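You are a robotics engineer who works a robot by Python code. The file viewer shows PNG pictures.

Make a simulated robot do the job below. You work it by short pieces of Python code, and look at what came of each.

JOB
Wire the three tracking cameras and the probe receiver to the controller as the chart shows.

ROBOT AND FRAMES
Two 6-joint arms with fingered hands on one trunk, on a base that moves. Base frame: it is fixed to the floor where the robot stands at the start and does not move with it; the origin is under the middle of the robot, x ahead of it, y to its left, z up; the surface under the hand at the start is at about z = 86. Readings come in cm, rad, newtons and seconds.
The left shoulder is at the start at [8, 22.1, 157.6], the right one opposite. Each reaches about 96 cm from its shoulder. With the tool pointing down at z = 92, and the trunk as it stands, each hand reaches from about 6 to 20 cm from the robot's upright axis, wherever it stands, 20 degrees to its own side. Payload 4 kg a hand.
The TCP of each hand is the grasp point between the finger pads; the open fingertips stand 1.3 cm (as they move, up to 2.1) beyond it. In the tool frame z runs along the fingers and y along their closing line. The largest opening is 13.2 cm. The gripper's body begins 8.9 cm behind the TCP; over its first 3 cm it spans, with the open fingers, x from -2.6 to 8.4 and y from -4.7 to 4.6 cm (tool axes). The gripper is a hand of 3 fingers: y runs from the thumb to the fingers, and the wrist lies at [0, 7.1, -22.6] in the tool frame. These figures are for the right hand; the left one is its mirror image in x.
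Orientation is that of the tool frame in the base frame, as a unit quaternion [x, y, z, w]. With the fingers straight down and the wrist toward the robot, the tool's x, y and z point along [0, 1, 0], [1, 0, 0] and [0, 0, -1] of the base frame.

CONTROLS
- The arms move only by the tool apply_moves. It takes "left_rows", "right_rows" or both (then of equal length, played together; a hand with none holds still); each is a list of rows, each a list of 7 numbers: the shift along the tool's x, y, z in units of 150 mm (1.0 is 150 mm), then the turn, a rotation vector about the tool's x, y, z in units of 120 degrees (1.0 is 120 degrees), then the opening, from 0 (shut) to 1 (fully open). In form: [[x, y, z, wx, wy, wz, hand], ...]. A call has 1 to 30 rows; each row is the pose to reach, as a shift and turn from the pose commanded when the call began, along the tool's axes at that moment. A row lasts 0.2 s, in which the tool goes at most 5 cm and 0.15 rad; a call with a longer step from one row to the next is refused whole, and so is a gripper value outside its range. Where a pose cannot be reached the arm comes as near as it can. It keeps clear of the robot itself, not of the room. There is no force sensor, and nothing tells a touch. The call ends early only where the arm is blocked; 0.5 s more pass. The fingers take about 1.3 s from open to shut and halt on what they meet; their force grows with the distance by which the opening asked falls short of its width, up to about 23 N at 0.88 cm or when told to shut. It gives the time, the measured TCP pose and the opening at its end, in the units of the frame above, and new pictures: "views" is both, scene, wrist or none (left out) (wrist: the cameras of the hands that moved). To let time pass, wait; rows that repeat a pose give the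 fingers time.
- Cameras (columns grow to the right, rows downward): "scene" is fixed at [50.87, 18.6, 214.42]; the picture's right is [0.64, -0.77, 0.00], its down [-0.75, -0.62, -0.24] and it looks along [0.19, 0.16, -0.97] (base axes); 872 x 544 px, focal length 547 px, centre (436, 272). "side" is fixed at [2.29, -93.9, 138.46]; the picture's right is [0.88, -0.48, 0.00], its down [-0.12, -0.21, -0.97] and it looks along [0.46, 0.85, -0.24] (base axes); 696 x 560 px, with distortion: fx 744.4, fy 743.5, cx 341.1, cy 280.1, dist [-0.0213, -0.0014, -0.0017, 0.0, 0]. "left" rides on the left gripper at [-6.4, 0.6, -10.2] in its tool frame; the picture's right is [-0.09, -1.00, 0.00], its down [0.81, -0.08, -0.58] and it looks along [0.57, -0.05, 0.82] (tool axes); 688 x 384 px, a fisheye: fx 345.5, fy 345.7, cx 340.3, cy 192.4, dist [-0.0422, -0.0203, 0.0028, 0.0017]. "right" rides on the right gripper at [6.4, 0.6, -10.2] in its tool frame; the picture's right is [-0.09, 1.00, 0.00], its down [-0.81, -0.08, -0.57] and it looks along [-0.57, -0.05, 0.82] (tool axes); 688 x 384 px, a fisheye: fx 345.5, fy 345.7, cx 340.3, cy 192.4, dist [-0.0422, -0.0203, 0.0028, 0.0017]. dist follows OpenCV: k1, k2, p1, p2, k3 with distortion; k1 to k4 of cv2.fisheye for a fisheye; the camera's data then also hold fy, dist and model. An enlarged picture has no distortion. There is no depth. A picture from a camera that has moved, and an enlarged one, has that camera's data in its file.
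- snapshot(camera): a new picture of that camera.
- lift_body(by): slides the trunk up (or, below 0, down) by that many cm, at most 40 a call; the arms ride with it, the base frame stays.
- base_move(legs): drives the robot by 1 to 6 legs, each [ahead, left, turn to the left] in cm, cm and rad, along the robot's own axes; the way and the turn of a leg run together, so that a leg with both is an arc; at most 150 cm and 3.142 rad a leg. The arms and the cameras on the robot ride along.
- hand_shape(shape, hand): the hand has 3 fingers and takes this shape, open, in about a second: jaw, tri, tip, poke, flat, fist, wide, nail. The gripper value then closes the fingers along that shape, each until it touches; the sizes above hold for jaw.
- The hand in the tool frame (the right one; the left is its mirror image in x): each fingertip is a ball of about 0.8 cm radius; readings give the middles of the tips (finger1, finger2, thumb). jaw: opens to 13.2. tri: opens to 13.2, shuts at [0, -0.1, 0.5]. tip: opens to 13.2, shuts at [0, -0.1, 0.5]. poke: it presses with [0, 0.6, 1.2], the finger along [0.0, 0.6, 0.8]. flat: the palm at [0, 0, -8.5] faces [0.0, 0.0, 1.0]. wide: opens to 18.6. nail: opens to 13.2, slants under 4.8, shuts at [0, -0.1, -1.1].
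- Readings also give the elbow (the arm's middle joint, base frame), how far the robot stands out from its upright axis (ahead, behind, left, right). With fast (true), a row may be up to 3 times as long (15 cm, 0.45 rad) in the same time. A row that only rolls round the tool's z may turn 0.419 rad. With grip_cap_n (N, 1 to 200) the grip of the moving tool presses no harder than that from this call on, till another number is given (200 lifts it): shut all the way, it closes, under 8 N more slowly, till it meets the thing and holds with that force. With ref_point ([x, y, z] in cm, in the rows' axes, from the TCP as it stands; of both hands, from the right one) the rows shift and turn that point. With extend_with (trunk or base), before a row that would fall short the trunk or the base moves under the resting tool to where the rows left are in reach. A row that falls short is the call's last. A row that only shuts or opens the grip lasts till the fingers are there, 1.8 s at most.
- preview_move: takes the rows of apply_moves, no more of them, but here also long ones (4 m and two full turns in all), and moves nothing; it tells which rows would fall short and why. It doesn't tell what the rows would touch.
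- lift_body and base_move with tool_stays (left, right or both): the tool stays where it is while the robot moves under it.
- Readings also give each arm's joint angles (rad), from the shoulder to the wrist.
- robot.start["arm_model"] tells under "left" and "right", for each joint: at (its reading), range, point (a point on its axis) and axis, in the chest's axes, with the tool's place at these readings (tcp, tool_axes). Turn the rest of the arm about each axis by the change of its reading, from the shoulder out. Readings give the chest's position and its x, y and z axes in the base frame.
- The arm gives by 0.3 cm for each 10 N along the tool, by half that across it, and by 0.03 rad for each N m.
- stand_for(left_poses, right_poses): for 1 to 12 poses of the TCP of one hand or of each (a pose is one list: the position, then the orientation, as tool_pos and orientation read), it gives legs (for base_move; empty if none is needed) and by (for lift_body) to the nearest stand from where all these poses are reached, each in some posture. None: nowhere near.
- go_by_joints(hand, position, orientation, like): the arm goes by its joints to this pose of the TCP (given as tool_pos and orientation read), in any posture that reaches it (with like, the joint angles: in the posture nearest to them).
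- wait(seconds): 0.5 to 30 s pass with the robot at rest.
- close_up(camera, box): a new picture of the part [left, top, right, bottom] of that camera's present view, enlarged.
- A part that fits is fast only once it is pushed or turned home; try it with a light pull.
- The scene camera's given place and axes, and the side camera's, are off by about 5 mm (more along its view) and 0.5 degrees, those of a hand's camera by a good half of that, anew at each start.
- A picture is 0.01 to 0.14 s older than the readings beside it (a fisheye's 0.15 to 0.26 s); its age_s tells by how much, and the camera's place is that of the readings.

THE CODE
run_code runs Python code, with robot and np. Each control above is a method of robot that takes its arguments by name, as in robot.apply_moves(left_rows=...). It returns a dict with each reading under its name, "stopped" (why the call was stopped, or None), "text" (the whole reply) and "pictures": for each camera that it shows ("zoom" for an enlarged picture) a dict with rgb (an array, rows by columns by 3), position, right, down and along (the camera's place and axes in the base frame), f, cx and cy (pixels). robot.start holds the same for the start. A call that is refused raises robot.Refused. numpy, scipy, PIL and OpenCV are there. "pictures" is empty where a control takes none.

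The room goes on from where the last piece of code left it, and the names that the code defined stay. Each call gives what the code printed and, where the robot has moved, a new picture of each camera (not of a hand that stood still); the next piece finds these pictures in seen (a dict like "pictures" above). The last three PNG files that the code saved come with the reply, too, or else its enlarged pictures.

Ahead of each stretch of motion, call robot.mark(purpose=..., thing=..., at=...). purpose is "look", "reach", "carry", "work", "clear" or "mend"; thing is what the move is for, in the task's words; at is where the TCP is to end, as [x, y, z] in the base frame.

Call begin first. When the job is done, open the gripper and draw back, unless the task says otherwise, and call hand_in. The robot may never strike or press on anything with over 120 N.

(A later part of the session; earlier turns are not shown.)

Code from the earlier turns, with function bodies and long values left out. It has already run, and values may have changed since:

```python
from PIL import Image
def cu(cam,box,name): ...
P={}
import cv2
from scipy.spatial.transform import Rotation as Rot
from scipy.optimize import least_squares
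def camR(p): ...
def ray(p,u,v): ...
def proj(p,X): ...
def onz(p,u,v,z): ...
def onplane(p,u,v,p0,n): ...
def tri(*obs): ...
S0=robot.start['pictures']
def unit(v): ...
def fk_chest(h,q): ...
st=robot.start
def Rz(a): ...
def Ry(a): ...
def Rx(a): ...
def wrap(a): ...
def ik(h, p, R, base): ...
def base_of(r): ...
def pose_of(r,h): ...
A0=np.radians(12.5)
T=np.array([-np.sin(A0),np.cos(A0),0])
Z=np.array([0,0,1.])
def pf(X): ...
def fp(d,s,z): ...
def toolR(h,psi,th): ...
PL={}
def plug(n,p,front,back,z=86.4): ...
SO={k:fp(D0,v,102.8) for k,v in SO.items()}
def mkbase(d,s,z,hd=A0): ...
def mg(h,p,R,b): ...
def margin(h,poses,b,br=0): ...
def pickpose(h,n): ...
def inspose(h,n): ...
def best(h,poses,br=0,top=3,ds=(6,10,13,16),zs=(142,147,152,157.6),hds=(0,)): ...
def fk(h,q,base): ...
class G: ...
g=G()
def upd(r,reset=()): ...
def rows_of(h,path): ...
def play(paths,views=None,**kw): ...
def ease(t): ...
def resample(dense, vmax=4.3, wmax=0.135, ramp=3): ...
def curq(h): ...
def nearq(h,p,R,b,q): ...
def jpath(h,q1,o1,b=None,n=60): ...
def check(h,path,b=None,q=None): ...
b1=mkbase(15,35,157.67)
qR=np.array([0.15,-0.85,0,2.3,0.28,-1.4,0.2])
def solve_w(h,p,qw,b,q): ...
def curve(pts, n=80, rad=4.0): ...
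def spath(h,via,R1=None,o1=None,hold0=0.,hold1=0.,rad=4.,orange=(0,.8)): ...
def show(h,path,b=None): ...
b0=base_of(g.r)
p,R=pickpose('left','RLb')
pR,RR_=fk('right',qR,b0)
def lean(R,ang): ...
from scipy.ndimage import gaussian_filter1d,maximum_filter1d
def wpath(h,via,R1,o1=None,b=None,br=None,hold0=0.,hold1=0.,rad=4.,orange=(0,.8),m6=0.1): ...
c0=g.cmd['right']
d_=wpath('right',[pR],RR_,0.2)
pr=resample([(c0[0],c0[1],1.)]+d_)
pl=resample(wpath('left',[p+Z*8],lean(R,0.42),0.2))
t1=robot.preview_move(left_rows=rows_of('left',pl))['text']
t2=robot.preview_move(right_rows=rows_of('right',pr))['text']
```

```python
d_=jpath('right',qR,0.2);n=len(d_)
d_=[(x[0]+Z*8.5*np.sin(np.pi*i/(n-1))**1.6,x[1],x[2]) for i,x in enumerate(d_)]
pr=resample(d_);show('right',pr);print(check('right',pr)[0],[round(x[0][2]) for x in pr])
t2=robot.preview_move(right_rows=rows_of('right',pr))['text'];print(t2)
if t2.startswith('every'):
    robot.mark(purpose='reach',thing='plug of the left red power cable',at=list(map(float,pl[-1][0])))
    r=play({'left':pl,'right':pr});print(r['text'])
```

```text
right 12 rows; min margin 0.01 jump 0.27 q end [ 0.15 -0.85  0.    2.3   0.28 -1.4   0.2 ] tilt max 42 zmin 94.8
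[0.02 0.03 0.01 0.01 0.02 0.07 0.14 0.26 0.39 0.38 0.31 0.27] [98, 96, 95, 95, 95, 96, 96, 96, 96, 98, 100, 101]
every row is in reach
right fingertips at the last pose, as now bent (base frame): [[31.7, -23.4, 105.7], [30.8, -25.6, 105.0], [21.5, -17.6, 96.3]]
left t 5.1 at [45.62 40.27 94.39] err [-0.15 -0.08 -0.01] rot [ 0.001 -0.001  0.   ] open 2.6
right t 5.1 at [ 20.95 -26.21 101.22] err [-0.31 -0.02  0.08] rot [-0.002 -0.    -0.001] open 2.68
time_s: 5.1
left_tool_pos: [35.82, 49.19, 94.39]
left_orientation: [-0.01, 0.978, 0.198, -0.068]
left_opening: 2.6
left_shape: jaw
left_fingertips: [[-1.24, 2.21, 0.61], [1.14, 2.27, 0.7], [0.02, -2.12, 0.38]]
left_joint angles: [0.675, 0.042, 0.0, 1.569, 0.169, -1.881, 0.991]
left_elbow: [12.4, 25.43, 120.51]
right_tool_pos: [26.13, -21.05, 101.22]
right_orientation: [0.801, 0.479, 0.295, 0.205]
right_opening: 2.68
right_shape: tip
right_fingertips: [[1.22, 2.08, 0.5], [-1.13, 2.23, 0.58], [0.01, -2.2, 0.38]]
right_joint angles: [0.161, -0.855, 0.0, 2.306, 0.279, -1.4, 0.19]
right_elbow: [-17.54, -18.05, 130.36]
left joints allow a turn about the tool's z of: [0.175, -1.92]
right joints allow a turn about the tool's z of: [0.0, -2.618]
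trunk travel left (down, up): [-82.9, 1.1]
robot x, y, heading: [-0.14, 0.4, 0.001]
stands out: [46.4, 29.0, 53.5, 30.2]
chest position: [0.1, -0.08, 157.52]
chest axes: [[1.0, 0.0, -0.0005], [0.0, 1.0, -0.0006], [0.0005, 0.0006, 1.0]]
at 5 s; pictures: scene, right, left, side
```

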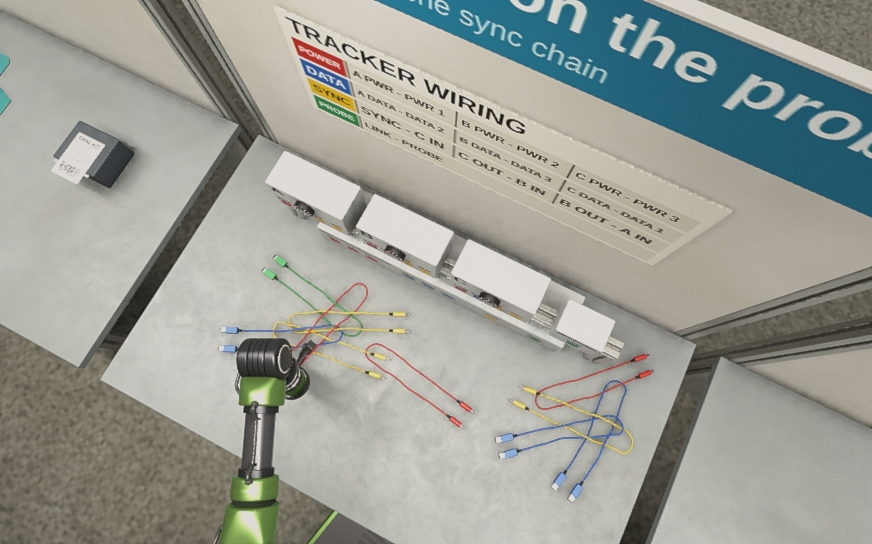

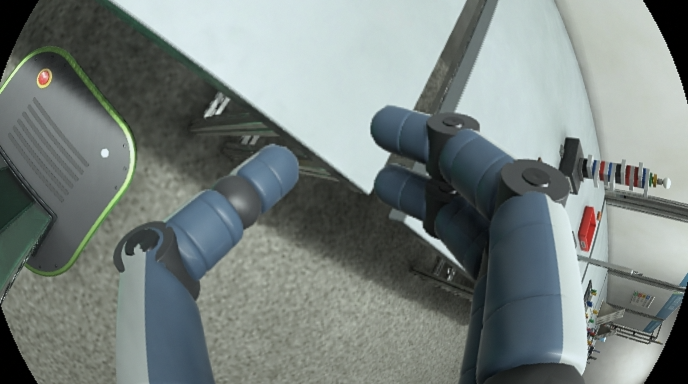

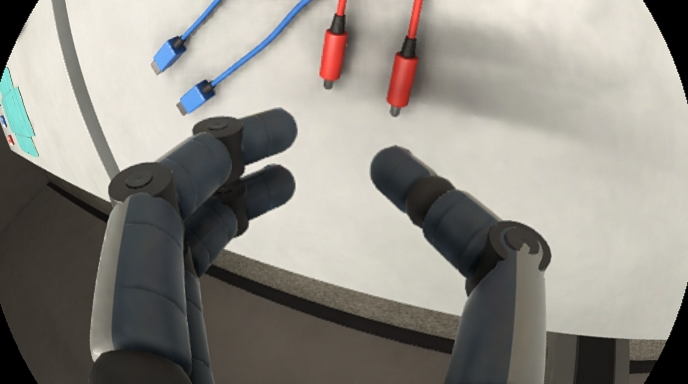

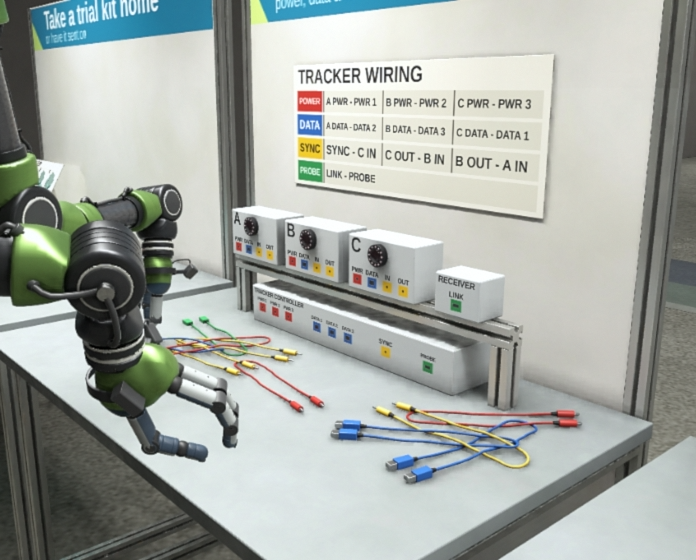

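```python
def zoom(cam,box):
    return robot.close_up(camera=cam,box=[float(x) for x in box])['pictures']['zoom']
FULL={k:seen[k] for k in ('scene','side')}
def zoom_at(cam,X,half,ref=None):
    ref=ref or FULL[cam];u,v=proj(ref,X);H,W=ref['rgb'].shape[:2]
    u=np.clip(u,half,W-half);v=np.clip(v,half,H-half)
    return zoom(cam,[u-half,v-half,u+half,v+half])
def rectify(p,o,ex,ey,w,h,res):
    xs=(np.arange(int(w/res))+.5)*res-w/2;ys=(np.arange(int(h/res))+.5)*res-h/2
    X=o+xs[None,:,None]*ex+ys[:,None,None]*ey
    uv=proj(p,X.reshape(-1,3)).reshape(len(ys),len(xs),2).astype(np.float32)
    return cv2.remap(p['rgb'],uv[...,0],uv[...,1],cv2.INTER_LINEAR),xs,ys
def colour(n): return 'r' if 'PWR' in n else 'b' if 'DATA' in n else 'g' if n in('LINK','PROBE') else 'y'
def chroma(im,c):
    f=im.astype(np.float32);r_,g_,b_=f[...,0],f[...,1],f[...,2]
    return {'r':r_-np.maximum(g_,b_),'b':b_-r_,'g':g_-np.maximum(r_,b_),'y':np.minimum(r_,g_)-b_}[c]
def patch(p,n,X=None,w=3.8,h=3.4):
    X=SO[n] if X is None else X
    im,xs,ys=rectify(p,X,-T,-Z,w,h,0.02);c=chroma(im,colour(n))
    lo,hi=np.percentile(c,20),np.percentile(c,90);m=(c>(lo+hi)/2).astype(np.uint8)
    cs,_=cv2.findContours(m,cv2.RETR_EXTERNAL,cv2.CHAIN_APPROX_NONE);cc=cv2.convexHull(max(cs,key=cv2.contourArea))
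    M=cv2.moments(cc);cx,cy=M['m10']/M['m00'],M['m01']/M['m00']
    cv2.drawMarker(im,(int(round(cx)),int(round(cy))),(255,0,255),cv2.MARKER_CROSS,14,1)
    Y=X-T*(xs[0]+cx*.02)-Z*(ys[0]+cy*.02)
    return Y,M['m00']*.02**2,im
OBS=[];tiles=[]
for n in SO:
    ps=zoom_at('side',SO[n],45);pc=zoom_at('scene',SO[n],45)
    Ys,As,ims=patch(ps,n);Yc,Ac,imc=patch(pc,n,SO[n]+Z*0.0,h=5.5)
    X,e=tri((ps,*proj(ps,Ys)),(pc,*proj(pc,Yc)))
    OBS.append((n,'side',{k:v for k,v in ps.items() if k!='rgb'},proj(ps,Ys),As));OBS.append((n,'scene',{k:v for k,v in pc.items() if k!='rgb'},proj(pc,Yc),Ac))
    print(n.ljust(6),pf(Ys).round(2),round(As,2),pf(Yc).round(2),round(Ac,2),pf(X).round(2),e[0])
    tiles.append(cv2.resize(np.vstack([ims,imc]),None,fx=.6,fy=.6,interpolation=cv2.INTER_AREA))
Image.fromarray(np.vstack([np.hstack(tiles[i*7:i*7+7]) for i in range(3)])).save('tiles.png')
```

```text
APWR   [ 77.92  55.27 102.92] 4.73 [ 77.92  56.12 101.99] 4.96 [ 77.9   55.62 102.88] 0.208
ADATA  [ 77.92  51.07 102.91] 4.76 [ 77.92  50.99 102.52] 11.42 [ 77.8   50.84 102.96] 0.03
AIN    [ 77.92  46.84 102.9 ] 4.71 [ 77.92  47.6  102.  ] 5.0 [ 77.9   47.17 102.85] 0.203
AOUT   [ 77.92  42.65 102.91] 4.77 [ 77.92  43.37 102.05] 4.87 [ 77.91  42.99 102.85] 0.203
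BPWR   [ 77.92  34.27 102.9 ] 4.72 [ 77.92  34.89 102.1 ] 4.99 [ 77.92  34.59 102.83] 0.197
BDATA  [ 77.92  30.06 102.89] 4.76 [ 77.92  30.2  102.86] 18.31 [ 77.96  30.18 102.86] 0.045
BIN    [ 77.92  25.83 102.88] 4.73 [ 77.92  26.28 102.07] 4.56 [ 77.88  26.05 102.84] 0.162
BOUT   [ 77.92  21.64 102.89] 4.76 [ 77.92  22.15 102.16] 4.84 [ 77.93  21.94 102.82] 0.189
CPWR   [ 77.92  13.26 102.88] 4.73 [ 77.92  13.71 102.19] 4.94 [ 77.94  13.56 102.79] 0.191
CDATA  [ 77.92   9.05 102.87] 4.79 [ 77.92  10.04 102.12] 3.21 [ 78.1    9.78 102.64] 0.378
CIN    [ 77.92   4.84 102.87] 4.77 [ 77.92   4.63 102.15] 2.86 [ 77.75   4.65 102.94] 0.007
COUT   [ 77.92   0.64 102.87] 4.78 [ 77.92   0.99 102.26] 4.82 [ 77.94   0.9  102.78] 0.178
LINK   [ 77.92 -12.06 102.86] 4.82 [ 77.92 -11.77 102.34] 5.32 [ 77.95 -11.82 102.77] 0.17
PWR1   [77.92 46.03 89.88] 4.77 [77.92 46.83 88.61] 5.15 [77.86 46.32 89.83] 0.213
PWR2   [77.92 41.04 89.88] 4.79 [77.92 41.78 88.65] 5.11 [77.87 41.33 89.82] 0.213
PWR3   [77.92 36.03 89.88] 4.84 [77.92 36.68 88.69] 5.15 [77.87 36.29 89.82] 0.204
DATA1  [77.92 26.02 89.87] 4.86 [77.92 26.58 88.72] 5.6 [77.87 26.29 89.8 ] 0.204
DATA2  [77.92 21.01 89.86] 4.79 [77.92 21.51 88.76] 5.53 [77.88 21.27 89.79] 0.2
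DATA3  [77.92 16.02 89.86] 4.82 [77.92 16.46 88.8 ] 5.53 [77.88 16.27 89.78] 0.194
SYNC   [77.92  4.99 89.84] 4.87 [77.92  5.35 88.86] 5.03 [77.9   5.23 89.75] 0.191
PROBE  [77.92 -6.02 89.83] 4.85 [77.92 -5.74 88.92] 5.7 [77.9  -5.79 89.74] 0.185
at 5 s; pictures: tiles.png
```

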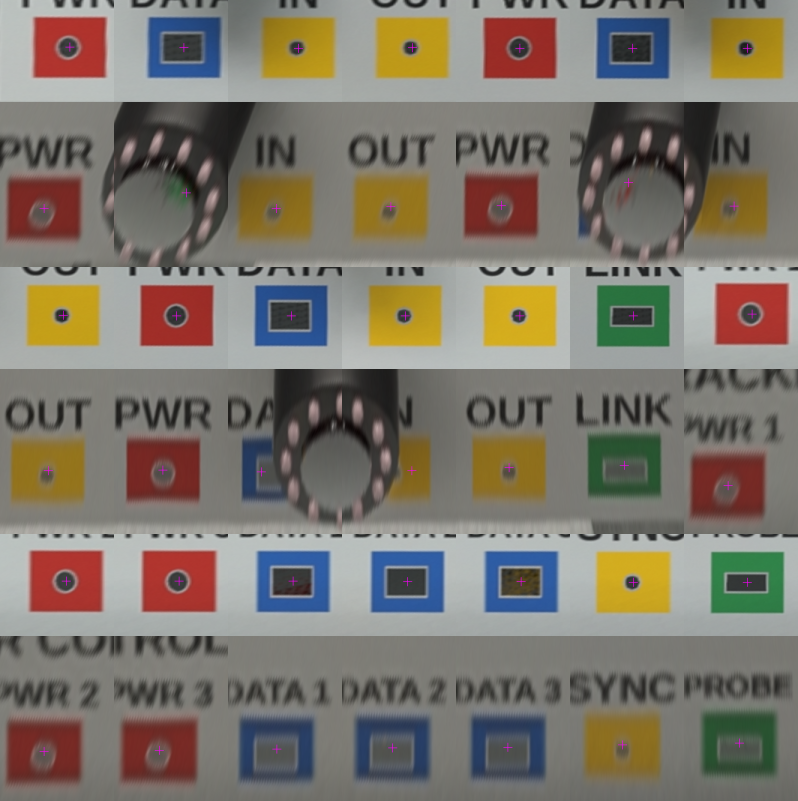

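```python
REL={'APWR':0,'ADATA':-4.2,'AIN':-8.4,'AOUT':-12.6,'BPWR':-21,'BDATA':-25.2,'BIN':-29.4,'BOUT':-33.6,'CPWR':-42,'CDATA':-46.2,'CIN':-50.4,'COUT':-54.6,'LINK':-67.3}
REL={k:(v,0.) for k,v in REL.items()}
for k,v in {'PWR1':-9.25,'PWR2':-14.25,'PWR3':-19.25,'DATA1':-29.25,'DATA2':-34.25,'DATA3':-39.25,'SYNC':-50.25,'PROBE':-61.25}.items(): REL[k]=(v,-13.02)
SO={k:fp(77.9,55.55+v[0],102.83+v[1]) for k,v in REL.items()}
def drive(d,s,hd=A0,stays=None):
    b=base_of(g.r);t=fp(d,s,0);dh=hd-b[2]
    v=Rz(-(b[2]+dh/2))@(t-np.array([b[0],b[1],0]))/np.sinc(dh/2/np.pi)
    kw={'tool_stays':stays} if stays else {}
    r=robot.base_move(legs=[[float(v[0]),float(v[1]),float(dh)]],**kw);upd(r,['left','right'])
    b=base_of(r);print('base',pf([b[0],b[1],b[3]]).round(2),round(np.degrees(b[2]),2),r['stopped'],'t',r['time_s'],'L',pf(r['left_tool_pos']).round(2),'R',pf(r['right_tool_pos']).round(2))
    return r
HP=[]
HP.append(('left',pose_of(g.r,'left'),seen['left']))
def mount(h,p,r=None):
    t,R=pose_of(r or g.r,h);return R.T@(p['position']-t),R.T@camR(p)
print(*mount('left',seen['left']),*mount('left',S0['left'],st),*mount('right',seen['right']),*mount('right',S0['right'],st),sep='\n')
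P['rl0']=zoom('left',[300,0,440,130]);
robot.mark(purpose='reach',thing='plug of the left red power cable',at=list(map(float,pl[-1][0])))
r=drive(15,35,stays='left');print(r['text'])
Image.fromarray(P['rl0']['rgb']).save('rl0.png')
```

```text
[ -6.398   0.727 -10.207]
[[-0.093  0.814  0.574]
 [-0.996 -0.077 -0.052]
 [ 0.002 -0.576  0.818]]
[ -6.478   0.499 -10.062]
[[-0.095  0.814  0.573]
 [-0.995 -0.077 -0.055]
 [-0.001 -0.576  0.818]]
[  6.347   0.566 -10.07 ]
[[-0.093 -0.814 -0.573]
 [ 0.996 -0.075 -0.054]
 [ 0.001 -0.576  0.818]]
[  6.315   0.515 -10.01 ]
[[-0.096 -0.815 -0.572]
 [ 0.995 -0.079 -0.055]
 [-0.    -0.575  0.818]]
base [ 15.24  34.61 157.47] 11.92 None t 13.2 L [45.48 40.44 94.65] R [ 40.93  13.62 101.25]
time_s: 13.2
left_tool_pos: [35.65, 49.33, 94.65]
left_orientation: [-0.007, 0.978, 0.2, -0.066]
left_opening: 2.6
left_shape: jaw
left_fingertips: [[-1.24, 2.21, 0.61], [1.14, 2.27, 0.7], [0.02, -2.12, 0.38]]
left_joint angles: [-0.656, -0.176, 0.0, 1.794, 0.318, -1.588, 2.084]
left_elbow: [7.8, 61.45, 119.93]
right_tool_pos: [37.01, 22.16, 101.25]
right_orientation: [0.747, 0.559, 0.315, 0.172]
right_opening: 2.68
right_shape: tip
right_fingertips: [[1.22, 2.08, 0.5], [-1.13, 2.23, 0.58], [0.01, -2.2, 0.38]]
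right_joint angles: [0.155, -0.855, 0.0, 2.306, 0.279, -1.4, 0.195]
right_elbow: [-6.34, 15.73, 129.89]
trunk travel left (down, up): [-82.9, 1.1]
robot x, y, heading: [7.39, 37.09, 0.208]
stands out: [40.1, 29.0, 32.2, 30.3]
chest position: [6.99, 37.35, 157.47]
chest axes: [[0.9781, 0.2082, -0.0002], [-0.2082, 0.9781, -0.0002], [0.0002, 0.0002, 1.0]]
at 13 s; pictures: scene, right, side, rl0.png
```

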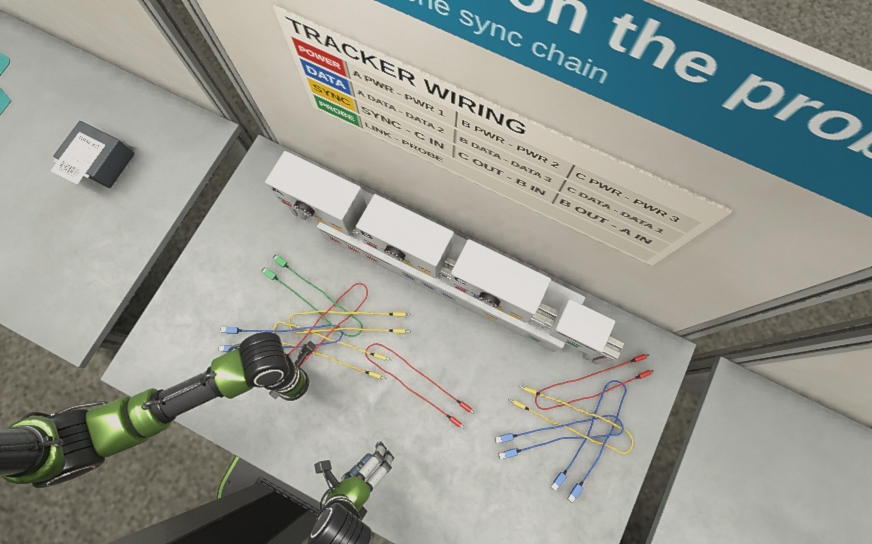

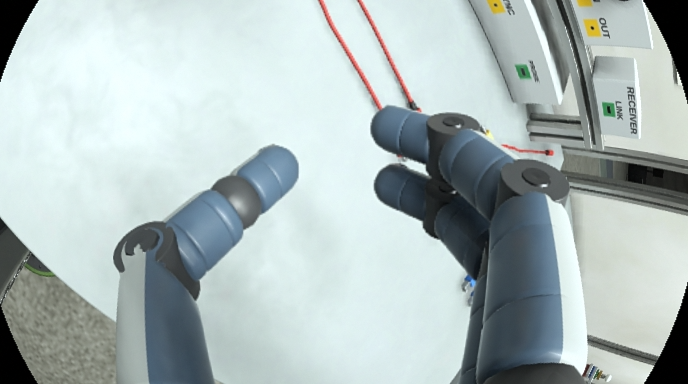

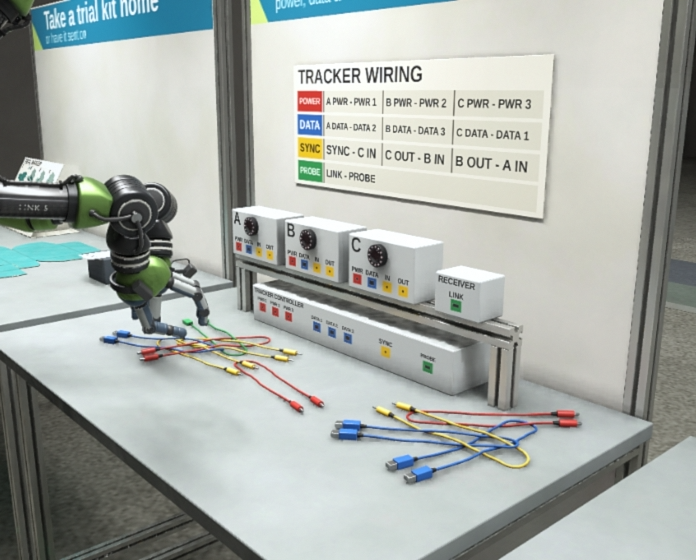

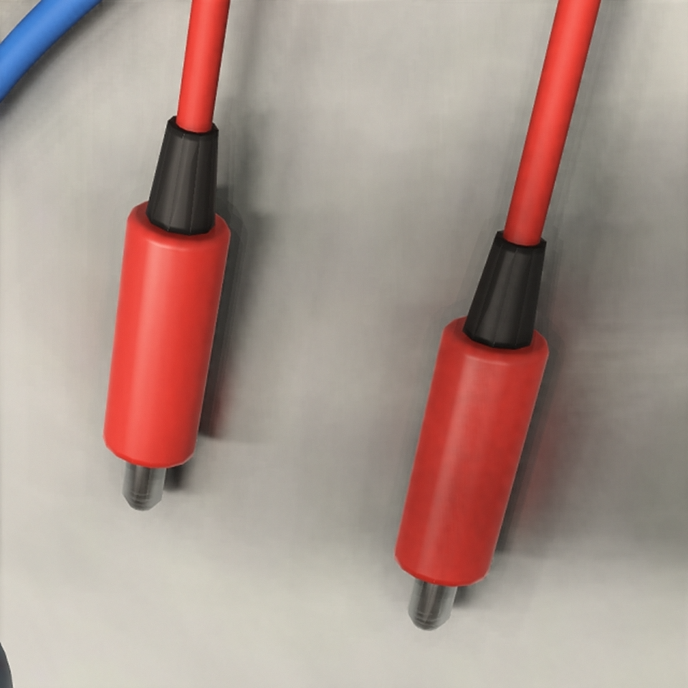

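```python
def snap(cam): return robot.snapshot(camera=cam)['pictures'][cam]
pL=snap('left');print(*mount('left',pL))
P['f0']=zoom('left',[240,80,440,230]);P['rl1']=zoom('left',[300,0,440,130])
P['fr0']=zoom('right',[240,80,440,230])
def tipsW(h,r=None):
    r=r or g.r;t,R=pose_of(r,h);return t+np.array(r[h+'_fingertips'])@R.T
def draw_ball(im,p,X,r=0.8,col=(0,255,0)):
    d=unit(X-p['position']);a=unit(np.cross(d,[0.3,0.5,1]));b=np.cross(d,a)
    t=np.linspace(0,2*np.pi,60);uv=proj(p,X+r*(np.cos(t)[:,None]*a+np.sin(t)[:,None]*b))
    cv2.polylines(im,[(uv*8).astype(np.int32)],True,col,1,cv2.LINE_AA,3)
for h,k in (('left','f0'),('right','fr0')):
    im=P[k]['rgb'].copy()
    for X in tipsW(h): draw_ball(im,P[k],X)
    Image.fromarray(im).save(k+'.png')
```

```text
[ -6.392   0.546 -10.075] [[-0.093  0.815  0.571]
 [-0.996 -0.075 -0.054]
 [-0.001 -0.574  0.819]]
at 13 s; pictures: f0.png, fr0.png
```

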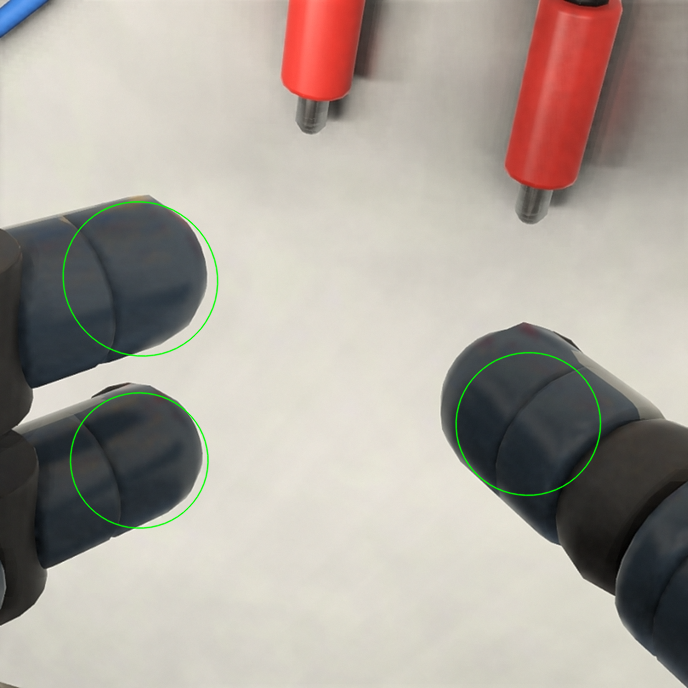

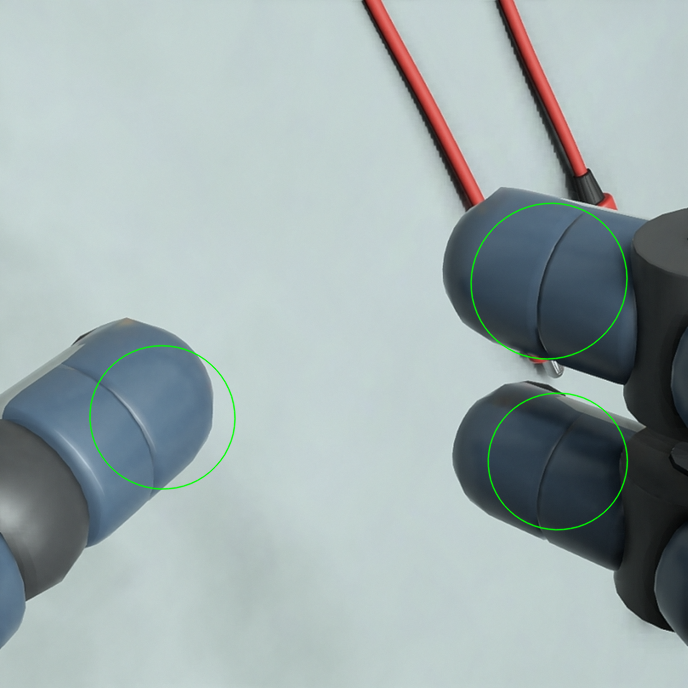

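```python
from scipy.ndimage import map_coordinates
from scipy.spatial import ConvexHull
DIM={'r':dict(L=2.9,w=.65,h=.65,pl=1.0,pw=.275,ph=.275,bl=1.0,b0=.42,b1=.28,e=.1),
     'y':dict(L=2.9,w=.6,h=.6,pl=1.4,pw=.175,ph=.175,bl=1.0,b0=.42,b1=.28,e=.1),
     'b':dict(L=2.9,w=.85,h=.7,pl=1.35,pw=.6,ph=.5,bl=1.0,b0=.42,b1=.28,e=.1),
     'g':dict(L=2.9,w=.9,h=.55,pl=1.0,pw=.65,ph=.27,bl=1.0,b0=.42,b1=.28,e=.1)}
_t=np.linspace(0,2*np.pi,48,endpoint=False)
def ring(x,r): return np.stack([np.full(48,x),r*np.cos(_t),r*np.sin(_t)],1)
_s=np.array([unit([a,b,c]) for a in(0,.4,1,2.4,99) for b in(0,.4,1,2.4,99) for c in (0,.4,1,2.4,99) if a+b+c>0])
def rbox(x0,x1,w,h,e):
    o=[]
    for sx in(-1,1):
        for sy in(-1,1):
            for sz in(-1,1):
                o.append(np.array([x1-e if sx>0 else x0+e,sy*(w-e),sz*(h-e)])+e*_s[::3]*[sx,sy,sz])
    return np.vstack(o)
def rect(x,w,h): return np.array([[x,a*w,b*h] for a in(-1,1) for b in(-1,1)],float)
def parts(c,D=None):
    D=D or DIM[c];L=D['L'];e=D['e']
    boot=np.vstack([ring(-L,D['b0']),ring(-L-D['bl'],D['b1'])])
    if c in 'ry':
        a=np.linspace(0,np.pi/2,4)
        body=np.vstack([ring(-e+e*np.sin(x),D['w']-e+e*np.cos(x)) for x in a]+[ring(-L+e-e*np.sin(x),D['w']-e+e*np.cos(x)) for x in a])
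        k=D.get('pc',.2 if c=='r' else .15)
        pin=np.vstack([ring(0,D['pw']),ring(D['pl']-k,D['pw']),ring(D['pl'],D['pw']*.5)])
    else:
        body=rbox(-L,0,D['w'],D['h'],e);k=D.get('pc',.2);k2=D.get('pd',.12)
        pin=np.vstack([rect(0,D['pw'],D['ph']),rect(D['pl']-k,D['pw'],D['ph']),rect(D['pl'],D['pw']-k2,D['ph']-k2)])
    cab=np.vstack([ring(-L-D['bl']+.02,.24),ring(-L-D['bl']-1.5,.34)])
    return dict(body=body,boot=boot,pin=pin,cab=cab)
def hull2(uv): return ConvexHull(uv).vertices
def inside(poly,pts,m):
    pl=poly.astype(np.float32).reshape(-1,1,2)
    return np.array([cv2.pointPolygonTest(pl,(float(a),float(b)),True)>-m for a,b in pts])
def edges(p,c,o,R,D,rng,mask=None,use=('body','boot')):
    pt=parts(c,D);uv={k:proj(p,o+v@R.T) for k,v in pt.items()};hv={k:hull2(v) for k,v in uv.items()}
    sc=p['f']/np.linalg.norm(o-p['position'])
    if '_c' not in p or p['_c'][0]!=c:
        f=cv2.GaussianBlur(p['rgb'].astype(np.float32),(0,0),.8);p['_c']=(c,chroma(f,c),f.max(2),f.mean(2))
    _,ch,mx,lum=p['_c'];behind=(R[:,0]@(o-p['position']))>0;out=[]
    for k in use:
        H=hv[k];Q=uv[k][H];seg=np.roll(Q,-1,0)-Q;ln=np.linalg.norm(seg,axis=1);cs=np.r_[0,np.cumsum(ln)]
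        s=np.arange(0,cs[-1],max(2.5,sc*.06));i=np.searchsorted(cs,s,'right')-1;t=(s-cs[i])/ln[i]
        X=Q[i]+seg[i]*t[:,None];nn=np.stack([seg[i,1],-seg[i,0]],1)/ln[i,None]
        ok=np.ones(len(X),bool);P_=lambda j:uv[j][hv[j]]
        if k=='body': ok&=~inside(P_('boot'),X,sc*.06)&~inside(P_('cab'),X,sc*.06) if behind else ~inside(P_('pin'),X,sc*.05)&~inside(P_('boot'),X,sc*.06)
        if k=='boot':
            ok&=~inside(P_('cab'),X,sc*.02)
            if not behind: ok&=~inside(P_('body'),X,sc*.05)
        if k=='pin': ok&=~inside(P_('body'),X,sc*.05)
        h_,w_=ch.shape;ok&=(X[:,0]>4)&(X[:,0]<w_-5)&(X[:,1]>4)&(X[:,1]<h_-5)
        if mask is not None: ok&=~mask[np.clip(X[:,1].astype(int),0,h_-1),np.clip(X[:,0].astype(int),0,w_-1)]
        rr=max(3,rng*sc);ds=np.arange(-rr,rr+.01,.5)
        S=X[:,None,:]+ds[None,:,None]*nn[:,None,:]
        F_={'body':-ch,'boot':mx,'pin':lum}[k]
        v=map_coordinates(F_,[S[...,1],S[...,0]],order=1,mode='nearest');gr=gaussian_filter1d(v,2,axis=1,order=1,mode='nearest')*2
        if k=='pin': gr=np.abs(gr)
        j=np.clip(np.argmax(gr*np.exp(-.5*(ds/rr/1.2)**2),1),1,len(ds)-2);ar=np.arange(len(X))
        a,b,c_=gr[ar,j-1],gr[ar,j],gr[ar,j+1];off=ds[j]+.5*np.clip(.5*(a-c_)/np.minimum(a-2*b+c_,-1e-6),-1,1)
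        ok&=b>(4 if k!='pin' else 3)
        out.append((k,H[i][ok],np.roll(H,-1)[i][ok],t[ok],(X+off[:,None]*nn)[ok],nn[ok]))
    return out
def eres(p,c,o,R,D,E):
    pt=parts(c,D);res=[]
    for k,i0,i1,t,X,nn in E:
        if len(t)==0: continue
        a=proj(p,o+pt[k][i0]@R.T).reshape(-1,2);b=proj(p,o+pt[k][i1]@R.T).reshape(-1,2)
        res.append((((a+(b-a)*t[:,None])-X)*nn).sum(1)*(1 if k=='body' else .6))
    return np.concatenate(res) if res else np.zeros(0)
def plugR(psi,pit=0,roll=0): return Rz(psi)@Ry(-pit)@Rx(roll)
def fitplug(p,c,o,R,sig_p=(1,1,1),sig_r=(.3,.3,.3),mask=None,use=('body','boot'),rngs=(.35,.2,.12,.07,.05),D=None,extra=None):
    # priors: sig_p along the base axes, sig_r about the plug's own axes
    x=np.zeros(6);sg=np.r_[sig_p,sig_r].astype(float)
    if c in 'ry': sg[3]=1e-3
    get=lambda x:(o+x[:3],R@Rot.from_rotvec(x[3:]).as_matrix())
    for rng in rngs:
        E=edges(p,c,*get(x),D,rng,mask,use);w=np.ones(len(eres(p,c,*get(x),D,E)))
        for it in range(3):
            f=lambda x:np.r_[eres(p,c,*get(x),D,E)*w/2.,x/sg,extra(*get(x)) if extra else []]
            s=least_squares(f,x,x_scale=[.1]*3+[.03]*3,max_nfev=15);x=s.x
            e=eres(p,c,*get(x),D,E);k=max(.7,1.5*np.median(np.abs(e)));w=1/np.sqrt(1+(e/k)**2)
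    cov=np.linalg.inv(s.jac.T@s.jac)
    return (*get(x),dict(n=len(e),med=round(float(np.median(np.abs(e))),2),sd=np.sqrt(np.diag(cov)).round(3),E=E))
def drawplug(im,p,c,o,R,D=None,col=(0,255,255),E=None):
    for k,v in parts(c,D).items():
        if k=='cab': continue
        uv=proj(p,o+v@R.T);cv2.polylines(im,[(uv[hull2(uv)]*8).astype(np.int32)],True,col,1,cv2.LINE_AA,3)
    return im
def ang(R): u=R[:,0];return np.degrees([wrap(np.arctan2(u[1],u[0])-A0),np.arcsin(u[2]),np.arcsin(R[2,1])]).round(1)
def init2(p,front,back,z,c):
    a=onz(p,*front,z);b=onz(p,*back,z);u=unit(a-b);return (a+b)/2+u*DIM[c]['L']/2,plugR(np.arctan2(u[1],u[0]))
ims=[];FIT={}
for k,pts in dict(rl0=[((441,560),(497,345)),((150,440),(180,228))],z7=[((314,325),(396,308)),((300,286),(378,270))],c2=[((246,493),(290,446)),((192,431),(238,389))]).items():
    im=P[k]['rgb'].copy()
    for j,(f_,b_) in enumerate(pts):
        o,R=init2(P[k],f_,b_,86.45,'r')
        o,R,inf=fitplug(P[k],'r',o,R,sig_p=(2,2,2 if k=='rl0' else .02),sig_r=(.1,.1 if k=='rl0' else .02,.2))
        print(k,j,pf(o),ang(R),inf['n'],inf['med'],inf['sd']);drawplug(im,P[k],'r',o,R);FIT[k,j]=(o,R)
    Image.fromarray(im).save('fit_'+k+'.png')
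```

```text
rl0 0 [44.428 40.912 85.497] [167.2   6.4  -0.1] 198 0.69 [0.029 0.011 0.051 0.001 0.019 0.004]
rl0 1 [45.855 45.054 85.436] [164.4   3.   -0. ] 203 0.71 [0.03  0.024 0.053 0.001 0.017 0.007]
z7 0 [44.922 40.7   86.447] [174.8   1.3  -0. ] 99 1.23 [0.037 0.074 0.02  0.001 0.017 0.049]
z7 1 [46.328 44.512 86.448] [177.2   0.4  -0. ] 96 1.19 [0.038 0.079 0.02  0.001 0.017 0.048]
c2 0 [44.381 40.721 86.449] [165.9   0.   -0. ] 87 1.37 [0.028 0.032 0.02  0.001 0.02  0.016]
c2 1 [45.703 44.581 86.449] [162.4  -0.1   0. ] 86 1.41 [0.028 0.033 0.02  0.001 0.02  0.017]
at 13 s; pictures: fit_rl0.png, fit_z7.png, fit_c2.png
```

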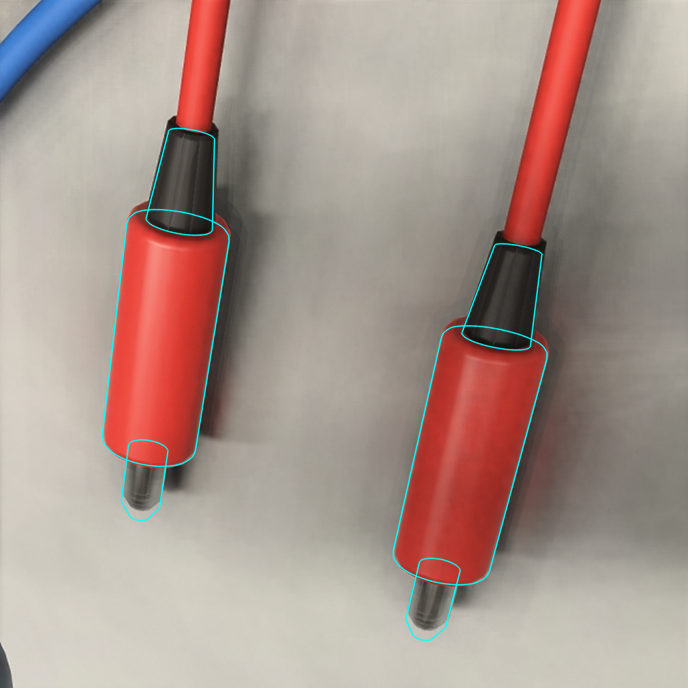

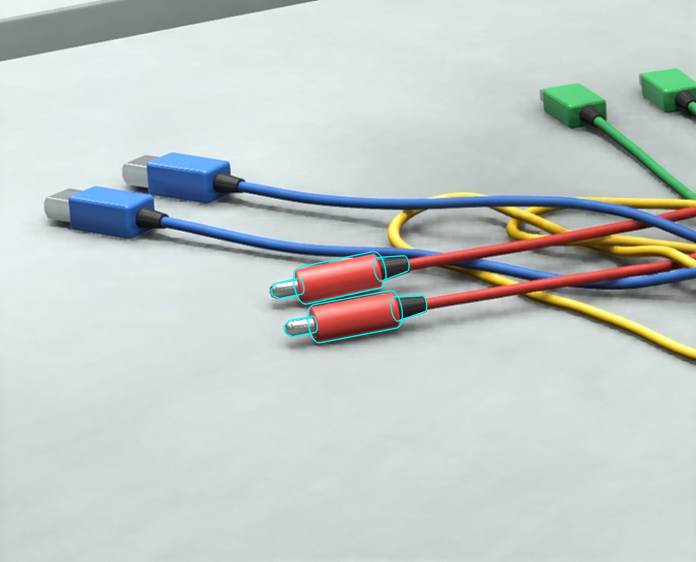

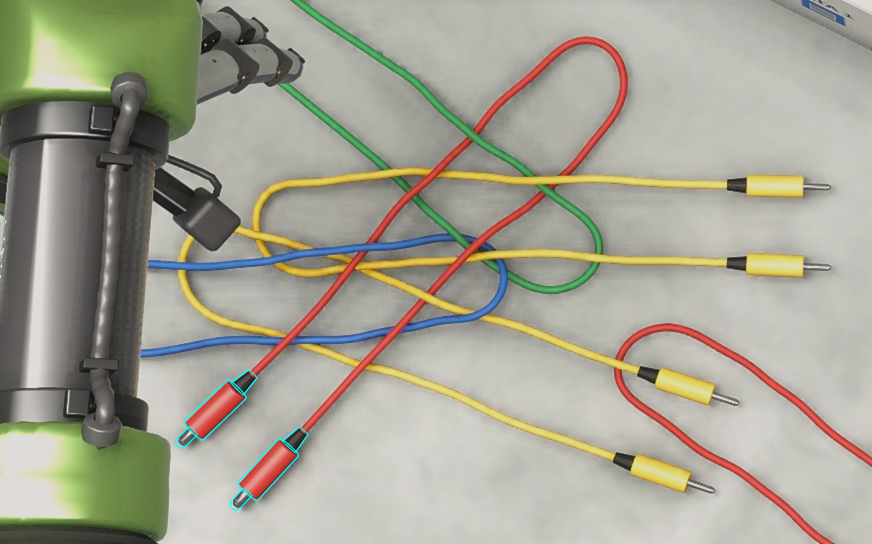

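```python
ZP={}
for n,(p_,psi) in PL.items():
    if n[:2] in('RL',): continue
    ZP[n]={'scene':zoom_at('scene',p_,40),'side':zoom_at('side',p_,40)}
for n in('Ga','Gb','BLa','BLb'): ZP[n].pop('side')
ZP['RLb']={'left':P['rl0'],'side':P['z7'],'scene':P['c2']};ZP['RLa']=dict(ZP['RLb'])
ZP['B1a']['right']=ZP['B1b']['right']=P['z4'];ZP['B2a']['right']=ZP['B2b']['right']=P['z5'];ZP['Ga']['left']=ZP['Gb']['left']=P['z6']
ZP['Ga']['side']=ZP['Gb']['side']=P['x2'];ZP['BLa']['side']=ZP['BLb']['side']=P['z7']
def center_init(p,c,X,z):
    # move X to the nearest blob of that colour that is as thick as a plug
    sc=p['f']/np.linalg.norm(X-p['position']);ch=chroma(p['rgb'],c);m=(ch>(35 if c=='g' else 50)).astype(np.uint8)
    k=int(sc*.65)|1;m=cv2.morphologyEx(m,cv2.MORPH_OPEN,cv2.getStructuringElement(cv2.MORPH_ELLIPSE,(k,k)))
    n,lab,stt,cen=cv2.connectedComponentsWithStats(m);uv=proj(p,X);i=1+np.argmin(np.linalg.norm(cen[1:]-uv,axis=1))
    o,d=ray(p,*cen[i]);return o+d*((X-o)@d) if z is None else onz(p,*cen[i],z)
def dimfit(c,names,keys):
    D=dict(DIM[c]);views=[];Rs={}
    for n in names:
        X,psi=PL[n];Rs[n]=plugR(psi);Xs=center_init(ZP[n]['scene'],c,X,86.45)
        for k,p in ZP[n].items():
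            views.append([n,k,p,center_init(p,c,Xs,None)+Rs[n][:,0]*D['L']/2])
    o0=[v[3].copy() for v in views];nv=len(views);nn=len(names)
    def unpack(x):
        D2=dict(D);D2.update(dict(zip(keys,x[:len(keys)])))
        if c in 'ry': D2['h']=D2['w'];D2['ph']=D2['pw']
        r_=x[len(keys):len(keys)+2*nn].reshape(-1,2);t_=x[len(keys)+2*nn:].reshape(-1,3)
        return D2,{n:plugR(PL[n][1]+r_[i,0],r_[i,1]) for i,n in enumerate(names)},[o0[i]+t_[i] for i in range(nv)],r_,t_
    x=np.r_[[D[k] for k in keys],np.zeros(2*nn+3*nv)]
    for rng in(.35,.2,.15,.1,.08,.08):
        D2,R2,o2,_,_=unpack(x)
        E=[edges(v[2],c,o2[i],R2[v[0]],D2,rng,None,('body','boot','pin')) for i,v in enumerate(views)]
        def f(x):
            D2,R2,o2,r_,t_=unpack(x)
            return np.r_[np.concatenate([eres(v[2],c,o2[i],R2[v[0]],D2,E[i]) for i,v in enumerate(views)]),r_[:,0]/.02,r_[:,1]/.004,t_.ravel()/.25]
        x=least_squares(f,x,loss='soft_l1',f_scale=.7,max_nfev=5,x_scale=.05).x
    D2,R2,o2,r_,t_=unpack(x);print(c,{k:round(float(v),3) for k,v in D2.items()})
    tl=[]
    for i,v in enumerate(views):
        e=eres(v[2],c,o2[i],R2[v[0]],D2,E[i])
        if v[1] in('left','right'): print('  ',v[0],v[1],pf(o2[i]).round(2),ang(R2[v[0]]),np.median(np.abs(e)).round(2))
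        im=drawplug(v[2]['rgb'].copy(),v[2],c,o2[i],R2[v[0]],D2);uv=proj(v[2],o2[i]-R2[v[0]][:,0]*1.3);sc=v[2]['f']/np.linalg.norm(o2[i]-v[2]['position'])
        tl.append(cv2.resize(cv2.getRectSubPix(im,(int(sc*6),int(sc*6)),tuple(map(float,uv))),(220,220),interpolation=cv2.INTER_AREA))
    return D2,tl,{(v[0],v[1]):(o2[i],R2[v[0]]) for i,v in enumerate(views)}
import time;t0=time.time()
Dr,tr,Fr=dimfit('r',['RLa','RLb','RMa','RMb','RRa'],['L','w','pl','pw','bl','b0','b1']);print(time.time()-t0)
Dy,ty,Fy=dimfit('y',['Y1a','Y1b','Y2b','YRb'],['L','w','pl','pw','bl','b0','b1'])
Image.fromarray(np.vstack([np.hstack(tr[:4]),np.hstack(tr[6:10]),np.hstack(ty[:4])])).save('tiles.png')
```

```text
r {'L': 2.841, 'w': 0.591, 'h': 0.591, 'pl': 0.886, 'pw': 0.265, 'ph': 0.265, 'bl': 0.951, 'b0': 0.385, 'b1': 0.282, 'e': 0.1}
   RLa left [46.33 44.43 86.59] [161.5  -4.4   0. ] 0.3
   RLb left [44.97 40.57 86.63] [165.9  -1.5   0. ] 0.29
9.418171882629395
Traceback (most recent call last):
  File "code25", line 46, in <module>
    Dy,ty,Fy=dimfit('y',['Y1a','Y1b','Y2b','YRb'],['L','w','pl','pw','bl','b0','b1'])
             ~~~~~~^^^^^^^^^^^^^^^^^^^^^^^^^^^^^^^^^^^^^^^^^^^^^^^^^^^^^^^^^^^^^^^^^^
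  File "code25", line 19, in dimfit
    X,psi=PL[n];Rs[n]=plugR(psi);Xs=center_init(ZP[n]['scene'],c,X,86.45)
                                    ~~~~~~~~~~~^^^^^^^^^^^^^^^^^^^^^^^^^^
  File "code25", line 14, in center_init
    n,lab,stt,cen=cv2.connectedComponentsWithStats(m);uv=proj(p,X);i=1+np.argmin(np.linalg.norm(cen[1:]-uv,axis=1))
                                                                       ~~~~~~~~~^^^^^^^^^^^^^^^^^^^^^^^^^^^^^^^^^^^
ValueError: attempt to get argmin of an empty sequence
at 13 s; pictures: 134_zoom.png, 135_zoom.png, 136_zoom.png
```

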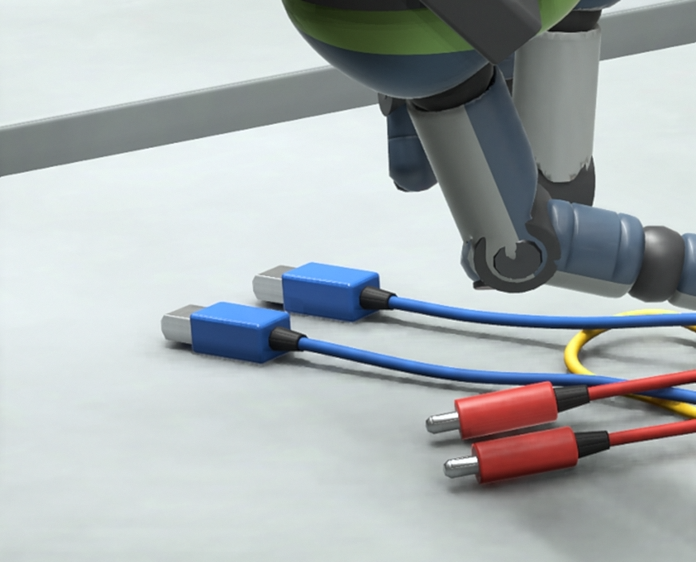

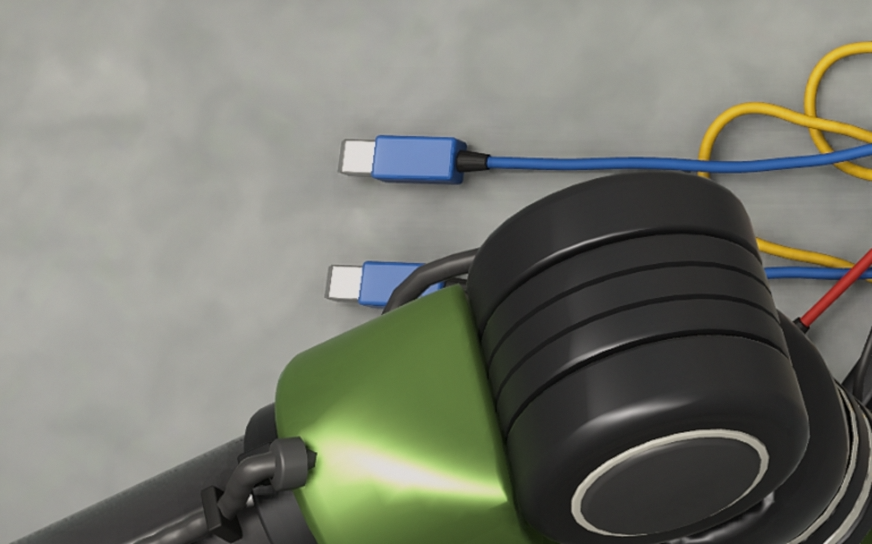

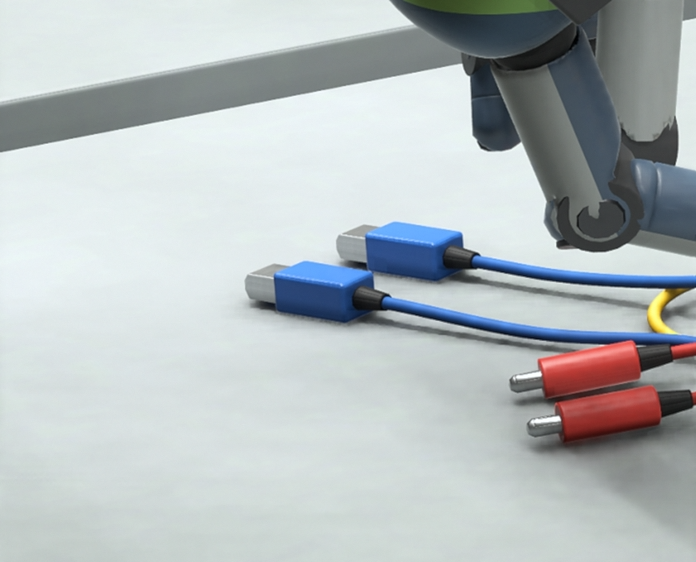

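```python
for n in ['Y1a','Y1b','Y2b','YRb']:
    p=ZP[n]['scene'];ch=chroma(p['rgb'],'y');print(n,ch.max(),(ch>50).sum(),p['f'],proj(p,PL[n][0]))
Image.fromarray(np.vstack([np.hstack(tr[:4]),np.hstack(tr[6:10])])).save('tiles.png')
Image.fromarray(ZP['Y1a']['scene']['rgb']).save('t2.png')
```

```text
Y1a 130.0 16494 3720.1 [435.951 271.921]
Y1b 134.0 21959 3720.1 [435.949 272.244]
Y2b 139.0 14055 3720.1 [436.021 272.104]
YRb 129.0 13882 3720.1 [436.259 271.699]
at 13 s; pictures: tiles.png, t2.png
```

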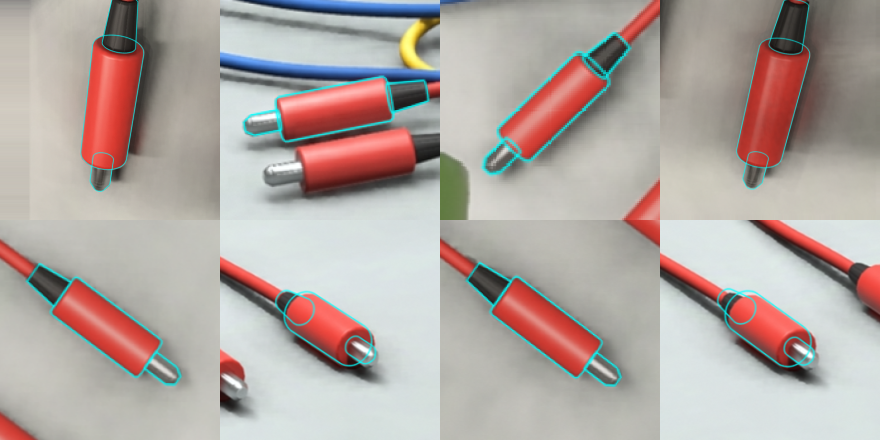

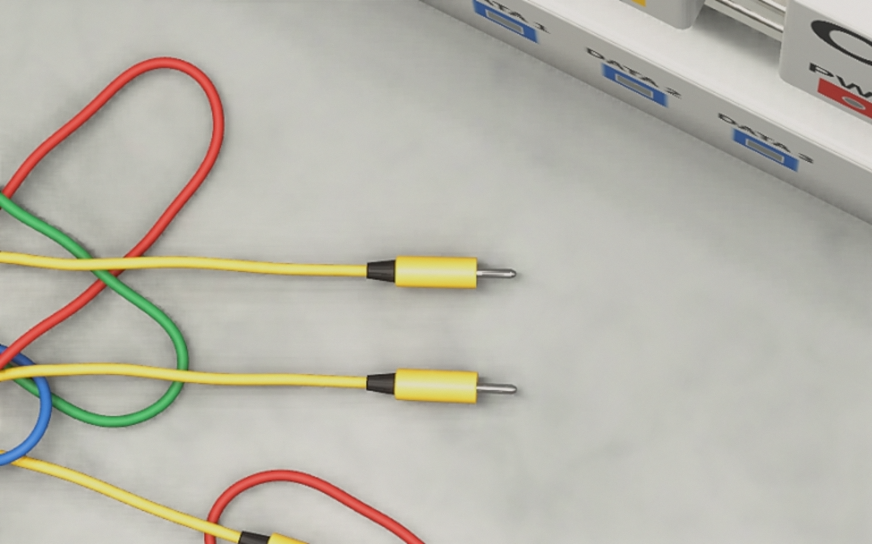

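```python
def center_init(p,c,X,z):
    sc=p['f']/np.linalg.norm(X-p['position']);ch=chroma(p['rgb'],c);m=(ch>(25 if c in'gy' else 40)).astype(np.uint8)
    k=int(sc*.2)|1;m=cv2.morphologyEx(m,cv2.MORPH_CLOSE,np.ones((k,k),np.uint8))
    k=int(sc*.65)|1;m=cv2.morphologyEx(m,cv2.MORPH_OPEN,cv2.getStructuringElement(cv2.MORPH_ELLIPSE,(k,k)))
    n,lab,stt,cen=cv2.connectedComponentsWithStats(m);uv=proj(p,X);i=1+np.argmin(np.linalg.norm(cen[1:]-uv,axis=1))
    o,d=ray(p,*cen[i]);return o+d*((X-o)@d) if z is None else onz(p,*cen[i],z)
for n in('RMa','RMb'): ZP[n].pop('side',None)
DIM['r'].update(Dr)
Dr,tr,Fr=dimfit('r',['RLa','RLb','RMa','RMb','RRa','RRb'],['L','w','pl','pw','bl','b0','b1'])
DIM['y'].update(L=2.82,w=.55,h=.55,b0=.385,bl=.95)
Dy,ty,Fy=dimfit('y',['Y1a','Y1b','Y2b','YRb'],['L','w','pl','pw','bl','b0','b1'])
DIM['b'].update(L=2.82,w=.8,h=.7,b0=.385,bl=.95);DIM['g'].update(L=2.82,w=.9,h=.55,b0=.385,bl=.95)
Db,tb,Fb=dimfit('b',['B1a','B1b','B2a','B2b'],['L','w','h','pl','pw','ph','bl','b0','b1'])
Dg,tg,Fg=dimfit('g',['Ga','Gb'],['L','w','h','pl','pw','ph','bl','b0','b1'])
Image.fromarray(np.vstack([np.hstack(ty[:4]),np.hstack(tb[:4]),np.hstack(tb[5:9]),np.hstack(tg[:4])])).save('tiles.png')
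```

```text
r {'L': 2.877, 'w': 0.6, 'h': 0.6, 'pl': 0.859, 'pw': 0.23, 'ph': 0.23, 'bl': 0.942, 'b0': 0.387, 'b1': 0.282, 'e': 0.1}
   RLa left [46.2  44.59 86.28] [162.4  -0.3   0. ] 1.95
   RLb left [44.83 40.67 86.26] [166.1  -0.1   0. ] 0.84
y {'L': 2.8, 'w': 0.539, 'h': 0.539, 'pl': -8.961, 'pw': 0.001, 'ph': 0.001, 'bl': 0.92, 'b0': 0.393, 'b1': 0.281, 'e': 0.1}
b {'L': 2.768, 'w': 0.736, 'h': 0.622, 'pl': 1.307, 'pw': 0.543, 'ph': 0.423, 'bl': 0.963, 'b0': 0.393, 'b1': 0.28, 'e': 0.1}
   B1a right [55.1  -8.6  86.74] [130.4  -1.6   0. ] 1.24
   B1b right [ 52.44 -10.76  86.79] [132.2  -1.    0. ] 0.31
   B2a right [ 52.11 -23.51  86.72] [167.    0.1   0. ] 0.33
   B2b right [ 51.58 -27.76  86.7 ] [168.8  -1.1   0. ] 0.29
g {'L': 2.764, 'w': 0.787, 'h': 0.474, 'pl': 0.928, 'pw': 0.61, 'ph': 0.178, 'bl': 0.989, 'b0': 0.388, 'b1': 0.31, 'e': 0.1}
   Ga left [68.56 57.19 86.46] [78.7 -0.   0. ] 0.19
   Gb left [64.58 57.9  86.45] [82.1  0.   0. ] 0.22
at 13 s; pictures: tiles.png
```

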